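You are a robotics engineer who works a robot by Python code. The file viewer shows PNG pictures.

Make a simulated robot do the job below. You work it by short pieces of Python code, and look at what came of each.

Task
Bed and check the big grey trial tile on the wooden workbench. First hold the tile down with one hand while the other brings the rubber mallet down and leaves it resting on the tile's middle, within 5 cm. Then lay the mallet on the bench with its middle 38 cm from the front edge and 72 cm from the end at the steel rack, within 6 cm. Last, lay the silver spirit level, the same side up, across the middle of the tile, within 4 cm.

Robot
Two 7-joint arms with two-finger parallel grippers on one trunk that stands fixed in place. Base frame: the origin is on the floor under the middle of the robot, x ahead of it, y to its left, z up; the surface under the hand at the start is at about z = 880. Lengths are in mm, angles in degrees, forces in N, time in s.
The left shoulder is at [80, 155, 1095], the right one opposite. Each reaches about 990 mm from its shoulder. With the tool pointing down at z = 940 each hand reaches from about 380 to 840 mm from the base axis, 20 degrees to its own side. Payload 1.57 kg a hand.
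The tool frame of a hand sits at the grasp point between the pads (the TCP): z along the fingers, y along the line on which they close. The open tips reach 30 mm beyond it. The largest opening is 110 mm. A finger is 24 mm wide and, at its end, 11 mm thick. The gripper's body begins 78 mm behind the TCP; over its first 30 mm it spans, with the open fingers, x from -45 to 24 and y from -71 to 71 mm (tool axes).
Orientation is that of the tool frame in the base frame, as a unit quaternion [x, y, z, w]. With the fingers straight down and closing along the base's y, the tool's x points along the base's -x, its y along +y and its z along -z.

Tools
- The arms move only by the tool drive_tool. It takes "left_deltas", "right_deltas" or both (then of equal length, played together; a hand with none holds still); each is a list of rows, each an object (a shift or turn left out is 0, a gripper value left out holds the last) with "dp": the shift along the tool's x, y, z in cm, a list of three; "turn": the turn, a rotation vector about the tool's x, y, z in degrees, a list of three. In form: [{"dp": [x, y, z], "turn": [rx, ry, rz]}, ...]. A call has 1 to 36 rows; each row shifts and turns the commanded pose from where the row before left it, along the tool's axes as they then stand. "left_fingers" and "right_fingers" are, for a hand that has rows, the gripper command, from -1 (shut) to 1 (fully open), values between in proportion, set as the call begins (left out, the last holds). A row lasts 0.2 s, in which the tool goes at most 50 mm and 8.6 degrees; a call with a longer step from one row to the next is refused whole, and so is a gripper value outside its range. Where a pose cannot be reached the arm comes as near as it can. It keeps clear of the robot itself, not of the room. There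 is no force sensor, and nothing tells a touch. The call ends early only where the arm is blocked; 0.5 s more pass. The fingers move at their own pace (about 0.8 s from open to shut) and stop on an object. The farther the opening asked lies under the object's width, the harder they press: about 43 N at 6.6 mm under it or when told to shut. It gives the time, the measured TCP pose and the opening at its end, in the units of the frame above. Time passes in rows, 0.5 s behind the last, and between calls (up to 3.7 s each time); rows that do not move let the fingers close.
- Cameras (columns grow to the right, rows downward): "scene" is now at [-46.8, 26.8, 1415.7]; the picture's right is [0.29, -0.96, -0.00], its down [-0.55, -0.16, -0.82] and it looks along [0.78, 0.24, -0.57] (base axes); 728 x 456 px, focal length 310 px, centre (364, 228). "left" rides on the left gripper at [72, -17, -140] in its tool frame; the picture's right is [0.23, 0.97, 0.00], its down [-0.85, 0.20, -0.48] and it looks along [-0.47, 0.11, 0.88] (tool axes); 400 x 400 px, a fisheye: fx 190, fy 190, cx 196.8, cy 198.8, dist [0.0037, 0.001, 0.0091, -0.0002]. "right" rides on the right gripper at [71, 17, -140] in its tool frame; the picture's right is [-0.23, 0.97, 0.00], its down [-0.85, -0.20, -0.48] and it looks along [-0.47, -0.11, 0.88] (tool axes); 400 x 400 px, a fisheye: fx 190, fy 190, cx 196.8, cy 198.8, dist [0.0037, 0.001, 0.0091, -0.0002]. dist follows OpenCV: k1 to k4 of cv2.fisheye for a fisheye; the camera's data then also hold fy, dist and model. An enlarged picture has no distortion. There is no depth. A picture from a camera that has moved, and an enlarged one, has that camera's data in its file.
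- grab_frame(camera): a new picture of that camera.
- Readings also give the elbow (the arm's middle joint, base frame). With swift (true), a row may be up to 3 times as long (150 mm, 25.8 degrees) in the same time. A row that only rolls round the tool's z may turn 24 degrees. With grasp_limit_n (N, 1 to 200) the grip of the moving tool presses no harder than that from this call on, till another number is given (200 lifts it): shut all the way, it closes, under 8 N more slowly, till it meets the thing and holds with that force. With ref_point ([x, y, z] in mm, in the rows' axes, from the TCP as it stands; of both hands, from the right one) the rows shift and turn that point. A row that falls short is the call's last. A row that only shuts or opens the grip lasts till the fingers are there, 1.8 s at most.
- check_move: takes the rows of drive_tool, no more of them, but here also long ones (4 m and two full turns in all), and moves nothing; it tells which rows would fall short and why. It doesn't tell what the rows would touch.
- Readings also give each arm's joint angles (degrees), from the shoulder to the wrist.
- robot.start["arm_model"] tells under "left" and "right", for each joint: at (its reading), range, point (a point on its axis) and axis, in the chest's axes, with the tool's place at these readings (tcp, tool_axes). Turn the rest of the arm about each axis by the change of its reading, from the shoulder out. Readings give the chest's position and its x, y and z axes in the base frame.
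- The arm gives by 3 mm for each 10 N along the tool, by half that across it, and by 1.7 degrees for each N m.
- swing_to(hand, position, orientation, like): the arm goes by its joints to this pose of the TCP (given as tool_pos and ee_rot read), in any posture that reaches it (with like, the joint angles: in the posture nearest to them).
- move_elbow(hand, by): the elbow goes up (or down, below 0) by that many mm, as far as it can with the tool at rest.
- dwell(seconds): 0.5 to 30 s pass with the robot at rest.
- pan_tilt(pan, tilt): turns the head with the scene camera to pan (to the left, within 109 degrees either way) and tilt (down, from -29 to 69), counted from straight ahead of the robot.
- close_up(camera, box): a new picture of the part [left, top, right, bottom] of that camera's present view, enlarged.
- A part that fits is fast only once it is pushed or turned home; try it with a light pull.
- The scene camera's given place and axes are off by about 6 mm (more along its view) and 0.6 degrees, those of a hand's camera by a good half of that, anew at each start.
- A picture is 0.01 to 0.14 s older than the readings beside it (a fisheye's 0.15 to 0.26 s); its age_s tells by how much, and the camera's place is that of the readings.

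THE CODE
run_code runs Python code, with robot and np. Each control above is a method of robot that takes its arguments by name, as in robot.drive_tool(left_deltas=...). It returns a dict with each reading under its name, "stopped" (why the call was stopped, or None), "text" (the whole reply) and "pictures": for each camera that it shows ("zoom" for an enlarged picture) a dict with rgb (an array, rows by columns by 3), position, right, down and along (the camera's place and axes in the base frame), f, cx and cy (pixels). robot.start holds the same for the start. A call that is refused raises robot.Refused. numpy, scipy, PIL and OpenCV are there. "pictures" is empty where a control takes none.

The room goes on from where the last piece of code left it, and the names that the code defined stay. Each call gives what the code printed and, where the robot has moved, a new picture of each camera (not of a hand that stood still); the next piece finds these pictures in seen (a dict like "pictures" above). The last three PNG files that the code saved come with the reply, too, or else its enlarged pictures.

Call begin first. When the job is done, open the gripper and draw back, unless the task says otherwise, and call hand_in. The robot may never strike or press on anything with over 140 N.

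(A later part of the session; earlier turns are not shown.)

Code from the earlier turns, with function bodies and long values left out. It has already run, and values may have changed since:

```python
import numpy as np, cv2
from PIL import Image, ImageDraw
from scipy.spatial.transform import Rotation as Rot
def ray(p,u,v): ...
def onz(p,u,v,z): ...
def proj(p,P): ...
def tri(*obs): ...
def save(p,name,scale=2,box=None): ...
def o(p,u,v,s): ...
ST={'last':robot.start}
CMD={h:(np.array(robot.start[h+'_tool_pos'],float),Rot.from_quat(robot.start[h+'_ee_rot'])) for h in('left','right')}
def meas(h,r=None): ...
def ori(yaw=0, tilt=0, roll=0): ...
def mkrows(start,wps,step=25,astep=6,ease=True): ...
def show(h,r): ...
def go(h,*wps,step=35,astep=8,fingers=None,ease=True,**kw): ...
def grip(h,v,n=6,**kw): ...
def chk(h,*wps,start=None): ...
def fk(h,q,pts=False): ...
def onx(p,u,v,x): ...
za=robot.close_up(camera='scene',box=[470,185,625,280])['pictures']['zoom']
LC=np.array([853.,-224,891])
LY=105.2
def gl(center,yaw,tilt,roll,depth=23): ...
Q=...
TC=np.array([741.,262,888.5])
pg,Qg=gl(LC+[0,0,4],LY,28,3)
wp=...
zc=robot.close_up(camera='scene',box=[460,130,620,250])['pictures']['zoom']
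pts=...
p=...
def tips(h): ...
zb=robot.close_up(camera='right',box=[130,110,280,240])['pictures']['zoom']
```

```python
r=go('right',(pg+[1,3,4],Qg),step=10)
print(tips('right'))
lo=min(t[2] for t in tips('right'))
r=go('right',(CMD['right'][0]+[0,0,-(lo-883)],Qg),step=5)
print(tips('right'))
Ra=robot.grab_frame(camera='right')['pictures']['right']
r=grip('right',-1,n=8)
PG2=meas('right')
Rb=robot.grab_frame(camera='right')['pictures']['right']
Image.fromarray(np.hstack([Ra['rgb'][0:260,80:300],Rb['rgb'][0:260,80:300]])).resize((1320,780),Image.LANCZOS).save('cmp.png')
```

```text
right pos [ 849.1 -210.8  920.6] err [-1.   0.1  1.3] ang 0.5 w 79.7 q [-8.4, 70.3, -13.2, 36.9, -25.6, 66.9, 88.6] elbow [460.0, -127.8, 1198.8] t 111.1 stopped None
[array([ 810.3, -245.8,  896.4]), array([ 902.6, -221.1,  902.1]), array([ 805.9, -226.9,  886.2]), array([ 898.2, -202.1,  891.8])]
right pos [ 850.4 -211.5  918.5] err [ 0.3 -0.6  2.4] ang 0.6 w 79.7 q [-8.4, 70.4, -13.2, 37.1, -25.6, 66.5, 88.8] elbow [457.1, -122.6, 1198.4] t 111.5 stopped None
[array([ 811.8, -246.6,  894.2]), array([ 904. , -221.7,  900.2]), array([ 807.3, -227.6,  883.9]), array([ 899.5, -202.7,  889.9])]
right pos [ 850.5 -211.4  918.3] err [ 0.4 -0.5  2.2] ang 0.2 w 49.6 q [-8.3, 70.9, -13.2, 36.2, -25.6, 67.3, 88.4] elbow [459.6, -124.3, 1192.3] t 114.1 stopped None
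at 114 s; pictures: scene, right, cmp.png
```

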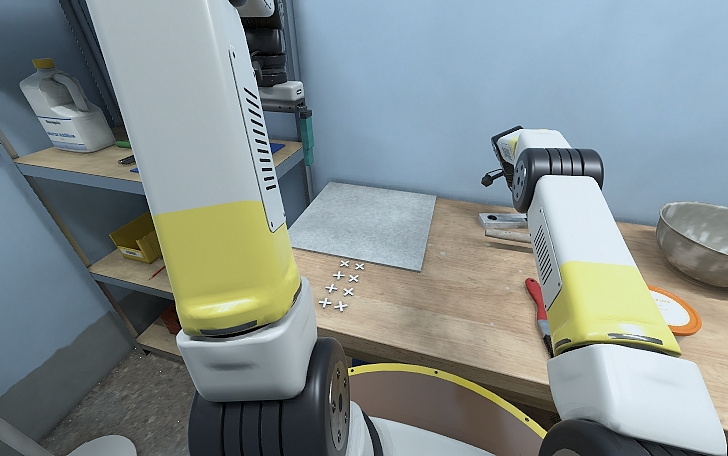

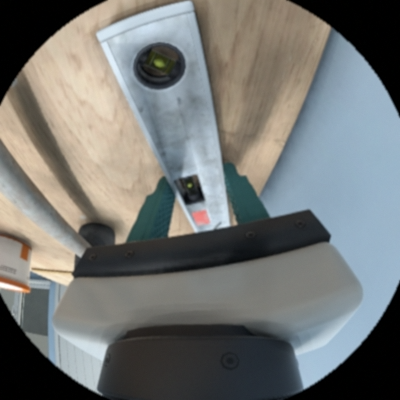

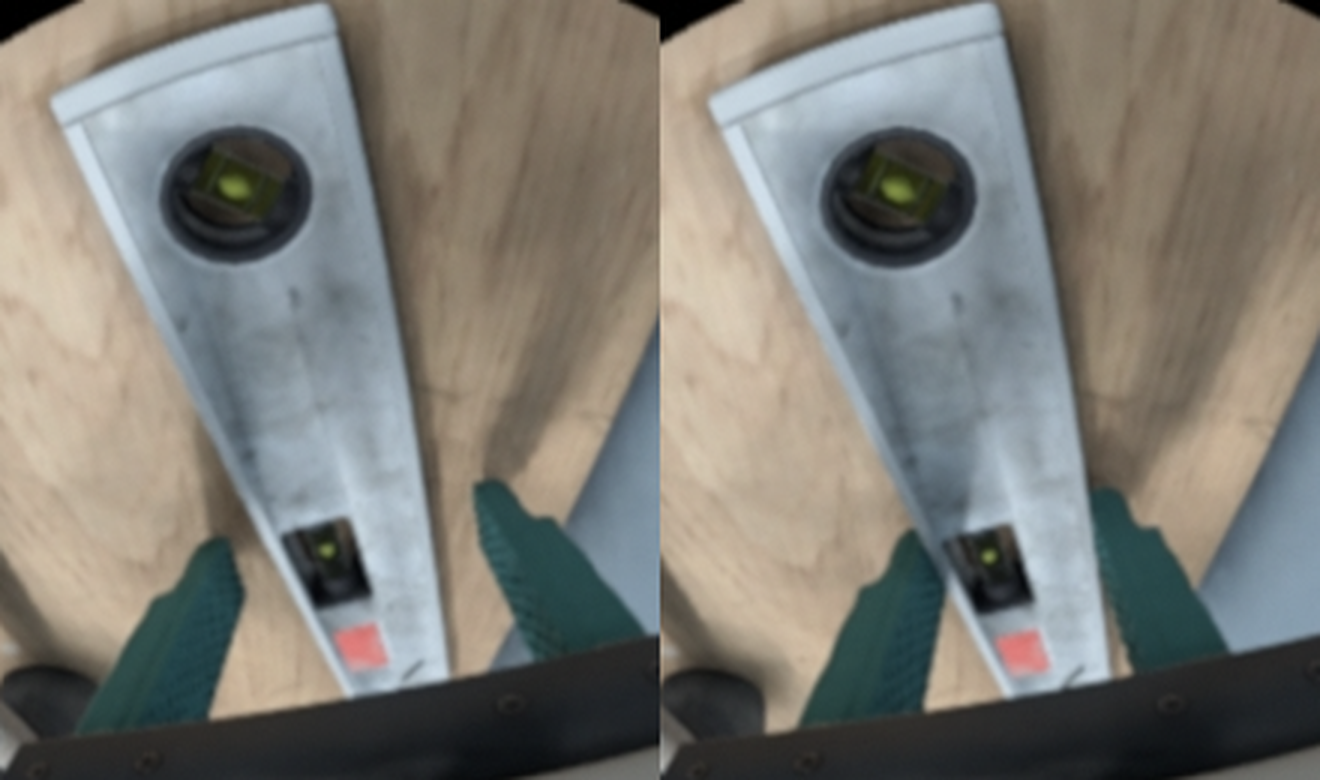

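```python
p0=CMD['right'][0].copy()
r=go('right',(p0+[-4,-1,30],Qg),step=10)
r=robot.dwell(seconds=1); ST['last']=r
Rc=robot.grab_frame(camera='right')['pictures']['right']
Image.fromarray(np.hstack([Rb['rgb'][0:260,80:300],Rc['rgb'][0:260,80:300]])).resize((1320,780),Image.LANCZOS).save('cmp.png')
```

```text
right pos [ 848.5 -211.2  949. ] err [2.4 0.7 2.9] ang 0.3 w 49.6 q [-8.6, 68.3, -13.2, 36.5, -25.3, 69.3, 87.2] elbow [457.4, -122.0, 1211.2] t 115.6 stopped None
at 117 s; pictures: scene, right, cmp.png
```

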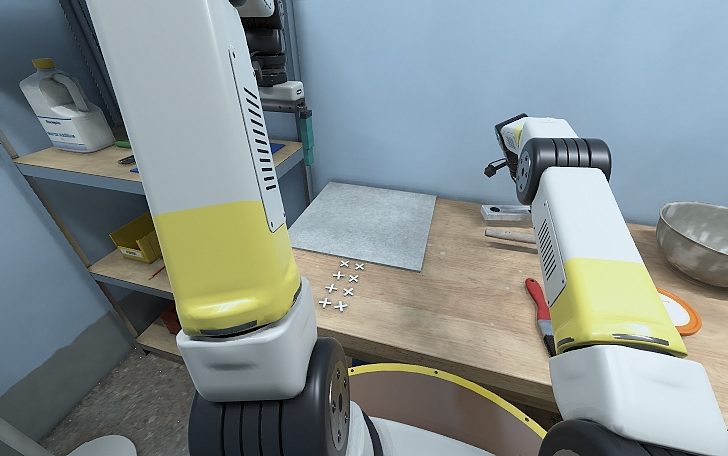

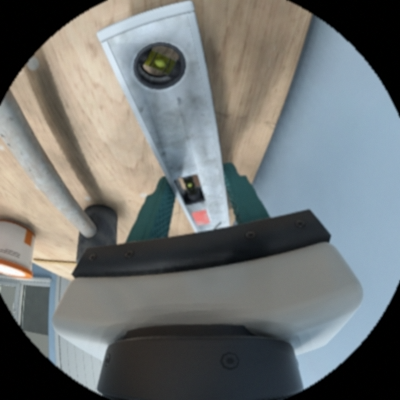

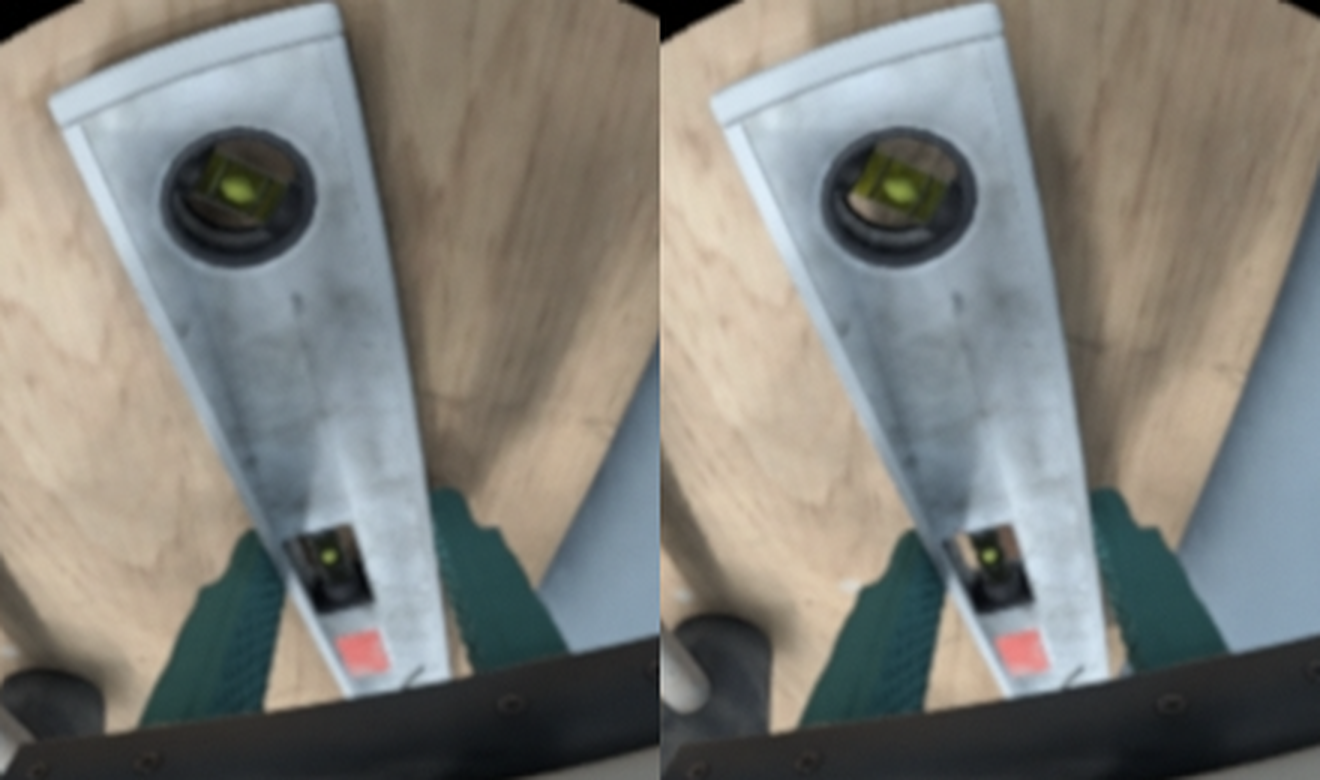

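```python
r=go('right',(p0+[-35,-5,115],Qg),gl([710,-120,1040],LY,28,3),step=25)
r=go('right',gl([680,20,1030],185,28,1),step=25,astep=7)
r=go('right',gl([700,200,1000],268,28,1),step=25,astep=7)
r=go('right',gl(TC+[0,0,65],270,28,1),step=20)
zc=robot.close_up(camera='scene',box=[280,140,460,285])['pictures']['zoom']
```

```text
right pos [ 705.  -111.2 1060.7] err [-1.1 -1.3  0.4] ang 0.3 w 49.6 q [-26.1, 40.0, -14.9, 77.5, -30.2, 65.3, 103.0] elbow [338.3, -85.0, 1386.9] t 120.7 stopped None
right pos [ 669.6   18.3 1051.7] err [ 0.3 -0.4  1.4] ang 0.2 w 49.6 q [-15.5, 26.9, 7.7, 101.9, -36.3, 31.6, 42.6] elbow [283.4, -147.5, 1429.6] t 124.6 stopped None
right pos [ 699.8  190.1 1021.9] err [-0.2  0.9  1.6] ang 0.3 w 49.6 q [0.6, 60.3, 50.5, 63.2, -29.3, 61.2, -48.6] elbow [432.4, -155.5, 1270.2] t 128.6 stopped None
right pos [740.4 250.9 973.4] err [-1.  -0.3 -0.4] ang 0.5 w 49.6 q [-11.7, 74.0, 47.9, 37.4, -30.8, 68.9, -54.9] elbow [446.9, -61.9, 1195.4] t 130.4 stopped None
at 130 s; pictures: scene, right, 160_zoom.png
```

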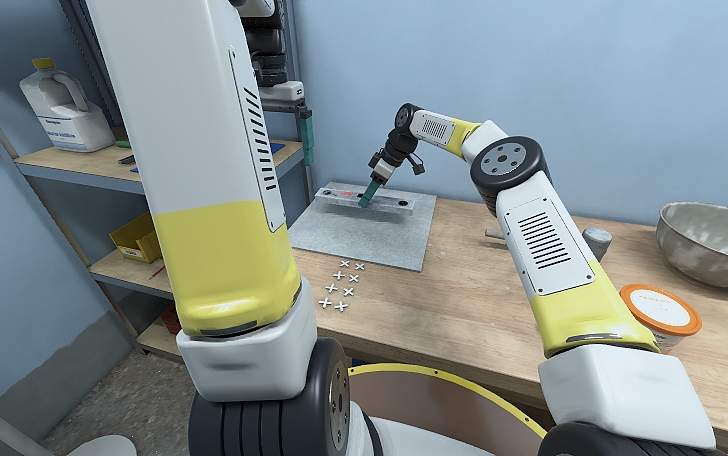

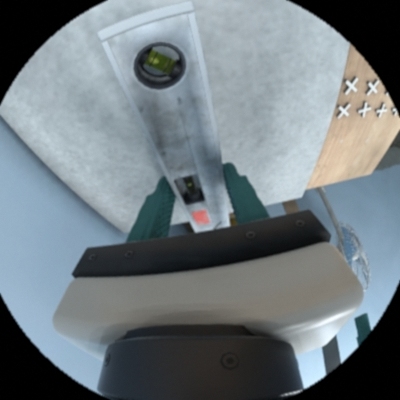

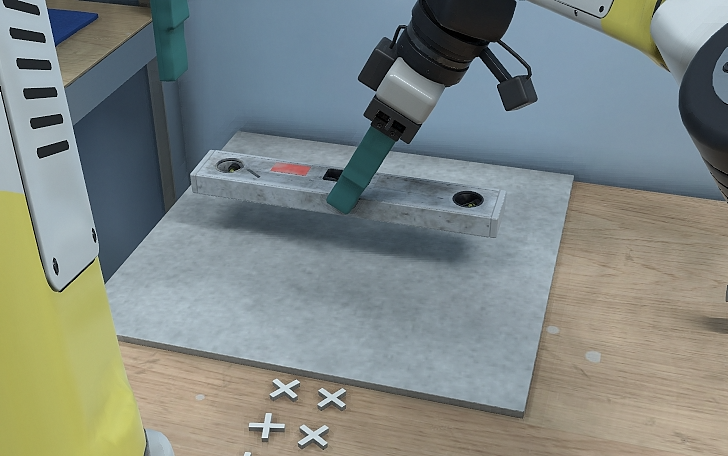

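```python
pp,Qp=gl(TC+[0,0,15],270,28,1)
r=go('right',([pp[0]+1,pp[1],936],Qp),step=15)
for z in (931,928,926,924,922,920):
    r=go('right',([pp[0]+1,pp[1],z],Qp),step=5)
    if meas('right')[0][2]-z>3: break
print(tips('right'))
zc=robot.close_up(camera='scene',box=[300,160,440,250])['pictures']['zoom']
```

```text
right pos [743.8 252.  937. ] err [1.4 0.8 1. ] ang 0.5 w 49.5 q [-11.5, 76.7, 47.1, 37.4, -30.9, 66.5, -56.5] elbow [454.6, -63.3, 1173.9] t 131.6 stopped None
right pos [743.1 250.2 931.9] err [ 0.7 -1.   0.9] ang 0.4 w 49.5 q [-11.3, 77.0, 47.0, 37.7, -30.9, 66.0, -56.5] elbow [453.8, -64.4, 1172.8] t 132.7 stopped None
right pos [742.3 250.4 928.6] err [-0.1 -0.8  0.6] ang 0.4 w 49.5 q [-11.0, 76.9, 46.9, 38.6, -31.0, 65.4, -56.4] elbow [455.1, -65.1, 1173.2] t 133.3 stopped None
right pos [744.1 250.9 927. ] err [ 1.7 -0.3  1. ] ang 0.5 w 49.5 q [-11.0, 77.3, 47.0, 38.1, -30.9, 65.5, -56.7] elbow [454.8, -62.1, 1175.2] t 133.8 stopped None
right pos [741.7 250.8 927.6] err [-0.7 -0.4  3.6] ang 0.4 w 49.5 q [-10.9, 77.1, 46.9, 38.5, -30.9, 65.3, -56.5] elbow [456.7, -68.1, 1174.8] t 134.3 stopped None
[array([774.1, 274.7, 905.8]), array([708.6, 274.5, 906.6]), array([774. , 255.2, 895.5]), array([708.5, 255. , 896.3])]
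at 134 s; pictures: scene, right, 167_zoom.png
```

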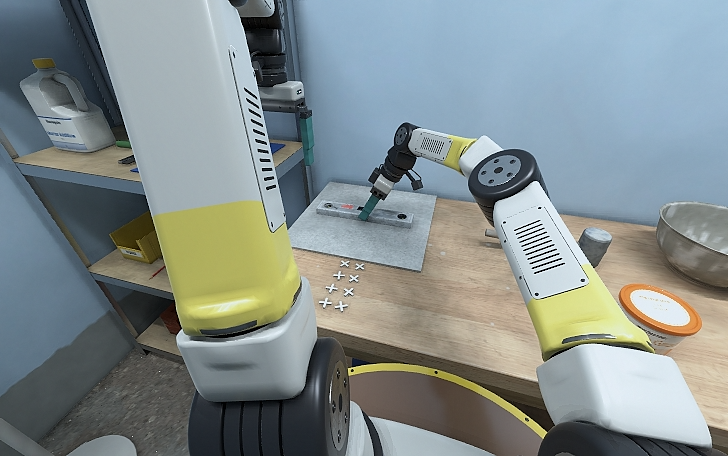

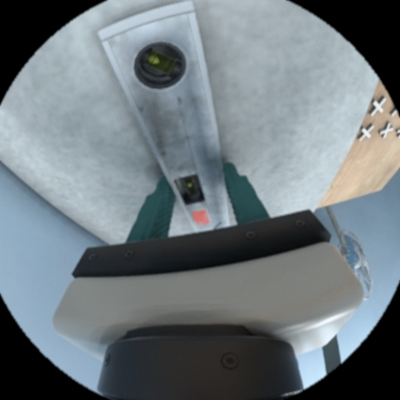

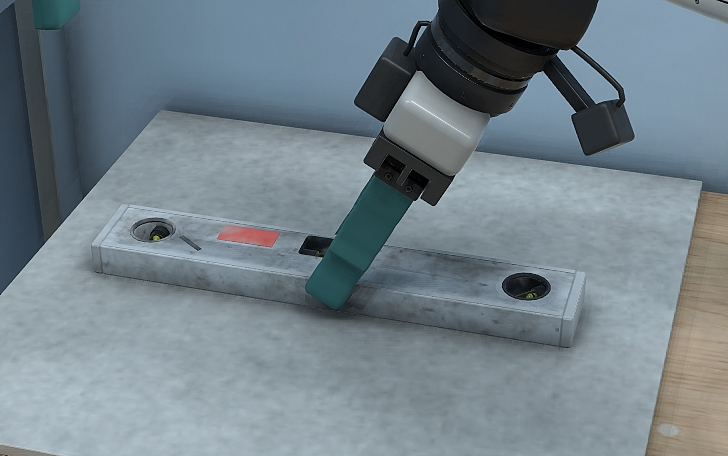

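```python
r=go('right',([pp[0]+1,pp[1],926],Qp),step=5)
r=grip('right',0.1,n=4)
r=grip('right',0.6,n=5)
r=go('right',([pp[0]-3,pp[1]-25,1010],Qp),step=20)
r=go('right',([640,60,1090],ori(60,-15)),([500,-260,1130],ori(0,0)),step=40,fingers=1)
zd=robot.close_up(camera='scene',box=[270,165,450,285])['pictures']['zoom']
ze=robot.close_up(camera='scene',box=[440,190,728,380])['pictures']['zoom']
save(zd,'z1.png',2);save(ze,'z2.png',2)
```

```text
right pos [741.5 250.5 927.6] err [-0.9 -0.7  1.6] ang 0.4 w 49.5 q [-10.9, 77.1, 46.9, 38.7, -30.9, 65.3, -56.5] elbow [456.7, -68.1, 1174.8] t 134.7 stopped None
right pos [743.1 251.3 927.8] err [0.7 0.1 1.8] ang 0.4 w 60.3 q [-11.3, 77.3, 46.9, 37.7, -30.8, 65.9, -56.6] elbow [453.6, -63.5, 1171.2] t 135.9 stopped None
right pos [743.2 251.1 927.7] err [ 0.8 -0.1  1.7] ang 0.4 w 87.7 q [-11.4, 77.4, 46.9, 37.4, -30.8, 66.1, -56.7] elbow [453.6, -63.5, 1171.2] t 137.7 stopped None
right pos [ 737.5  227.4 1013. ] err [-0.9  1.2  3. ] ang 0.4 w 87.7 q [-9.9, 69.9, 47.5, 39.2, -28.5, 71.7, -55.5] elbow [444.9, -79.0, 1217.7] t 139.5 stopped None
right pos [ 499.  -260.3 1129.9] err [-1.  -0.3 -0.1] ang 0.3 w 109.6 q [31.8, 7.0, 25.7, 105.3, -12.9, 67.6, -1.3] elbow [156.2, -246.9, 1471.5] t 144.5 stopped None
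at 144 s; pictures: scene, right, z1.png, z2.png
```

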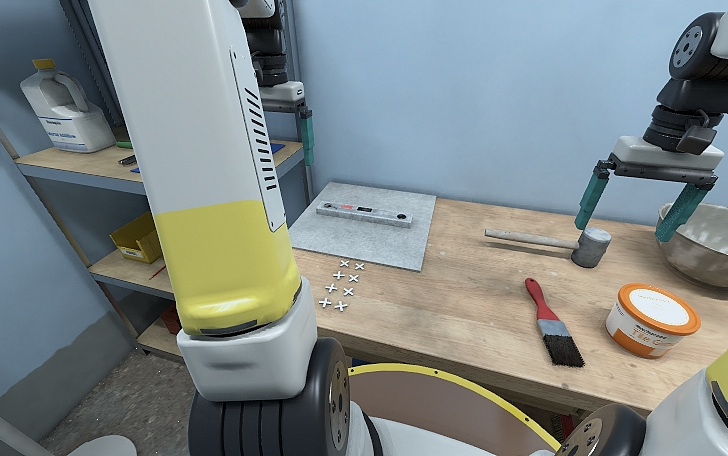

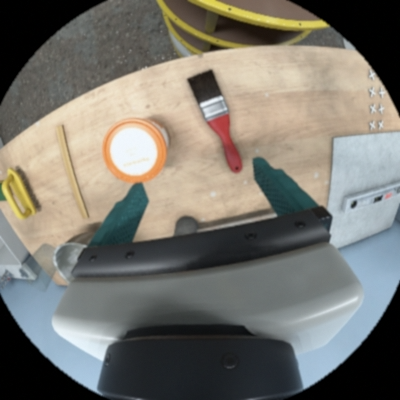

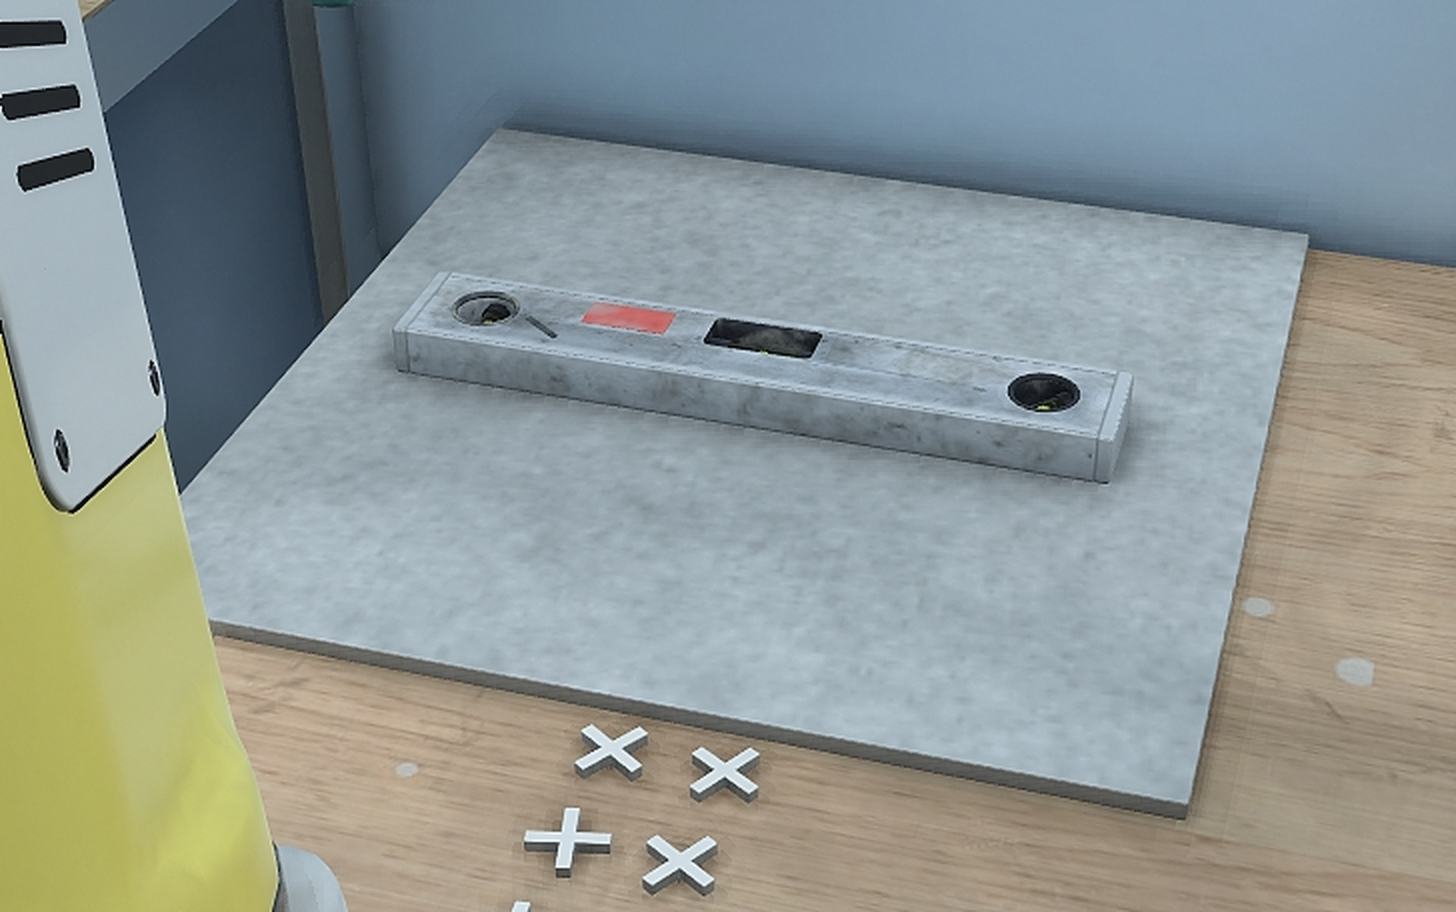

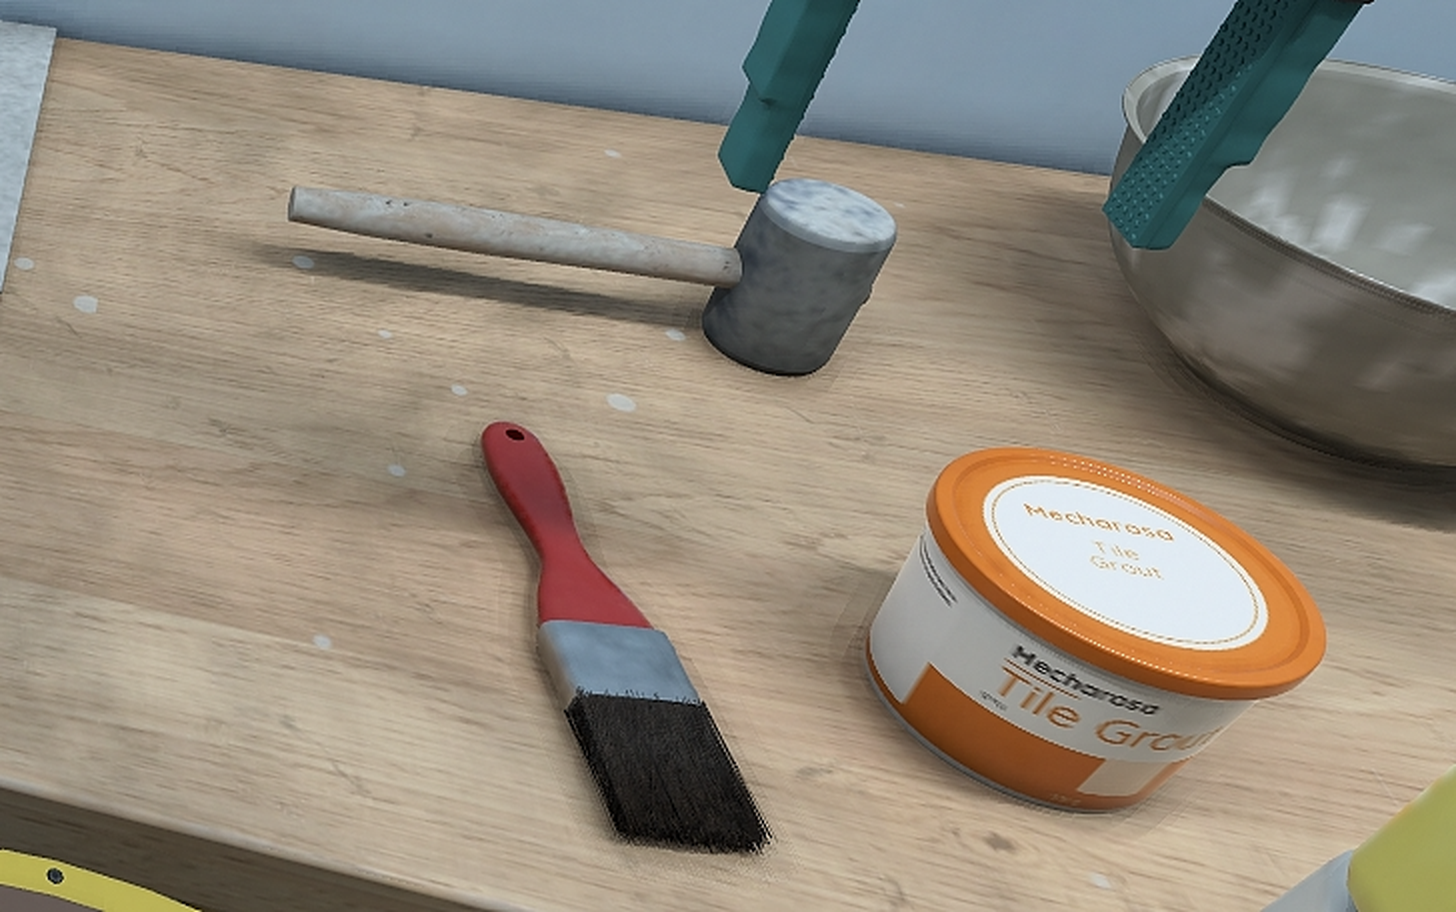

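```python
f=lambda p,u,v,z: onz(p,*o(p,u,v,2)[1:],z)
BL,BR,FR=f(zd,499,128,888.5),f(zd,1308,235,888.5),f(zd,1188,803,888.5)
tc=(BL+FR)/2; lc=(f(zd,486,308,910.5)+f(zd,1044,392,910.5))/2
print('tile',BL,BR,FR,'middle',tc,'level',lc,'off',np.linalg.norm((lc-tc)[:2]))
hd,he=f(ze,833,211,965),f(ze,293,205,922)
d=(hd-he); d[2]=0; d/=np.linalg.norm(d); mid=(hd+30*d+he)/2
print('mallet',hd,he,'from front',mid[0]-319,'from rack end',441.7-mid[1],'off',np.hypot(mid[0]-319-380,441.7-mid[1]-720))
```

```text
tile [927.4 453.6 888.5] [932.2  58.  888.5] [537.2  56.2 888.5] middle [732.3 254.9 888.5] level [731.7 261.2 910.5] off 6.2952874538504116
mallet [ 710. -349.  965.] [701.3 -93.7 922. ] from front 387.16654573689107 from rack end 678.0495942439367 off 42.55814752661708
at 144 s; pictures: none, as the robot has not moved
```

Request:
hand_in()

```text
Handed in.
```

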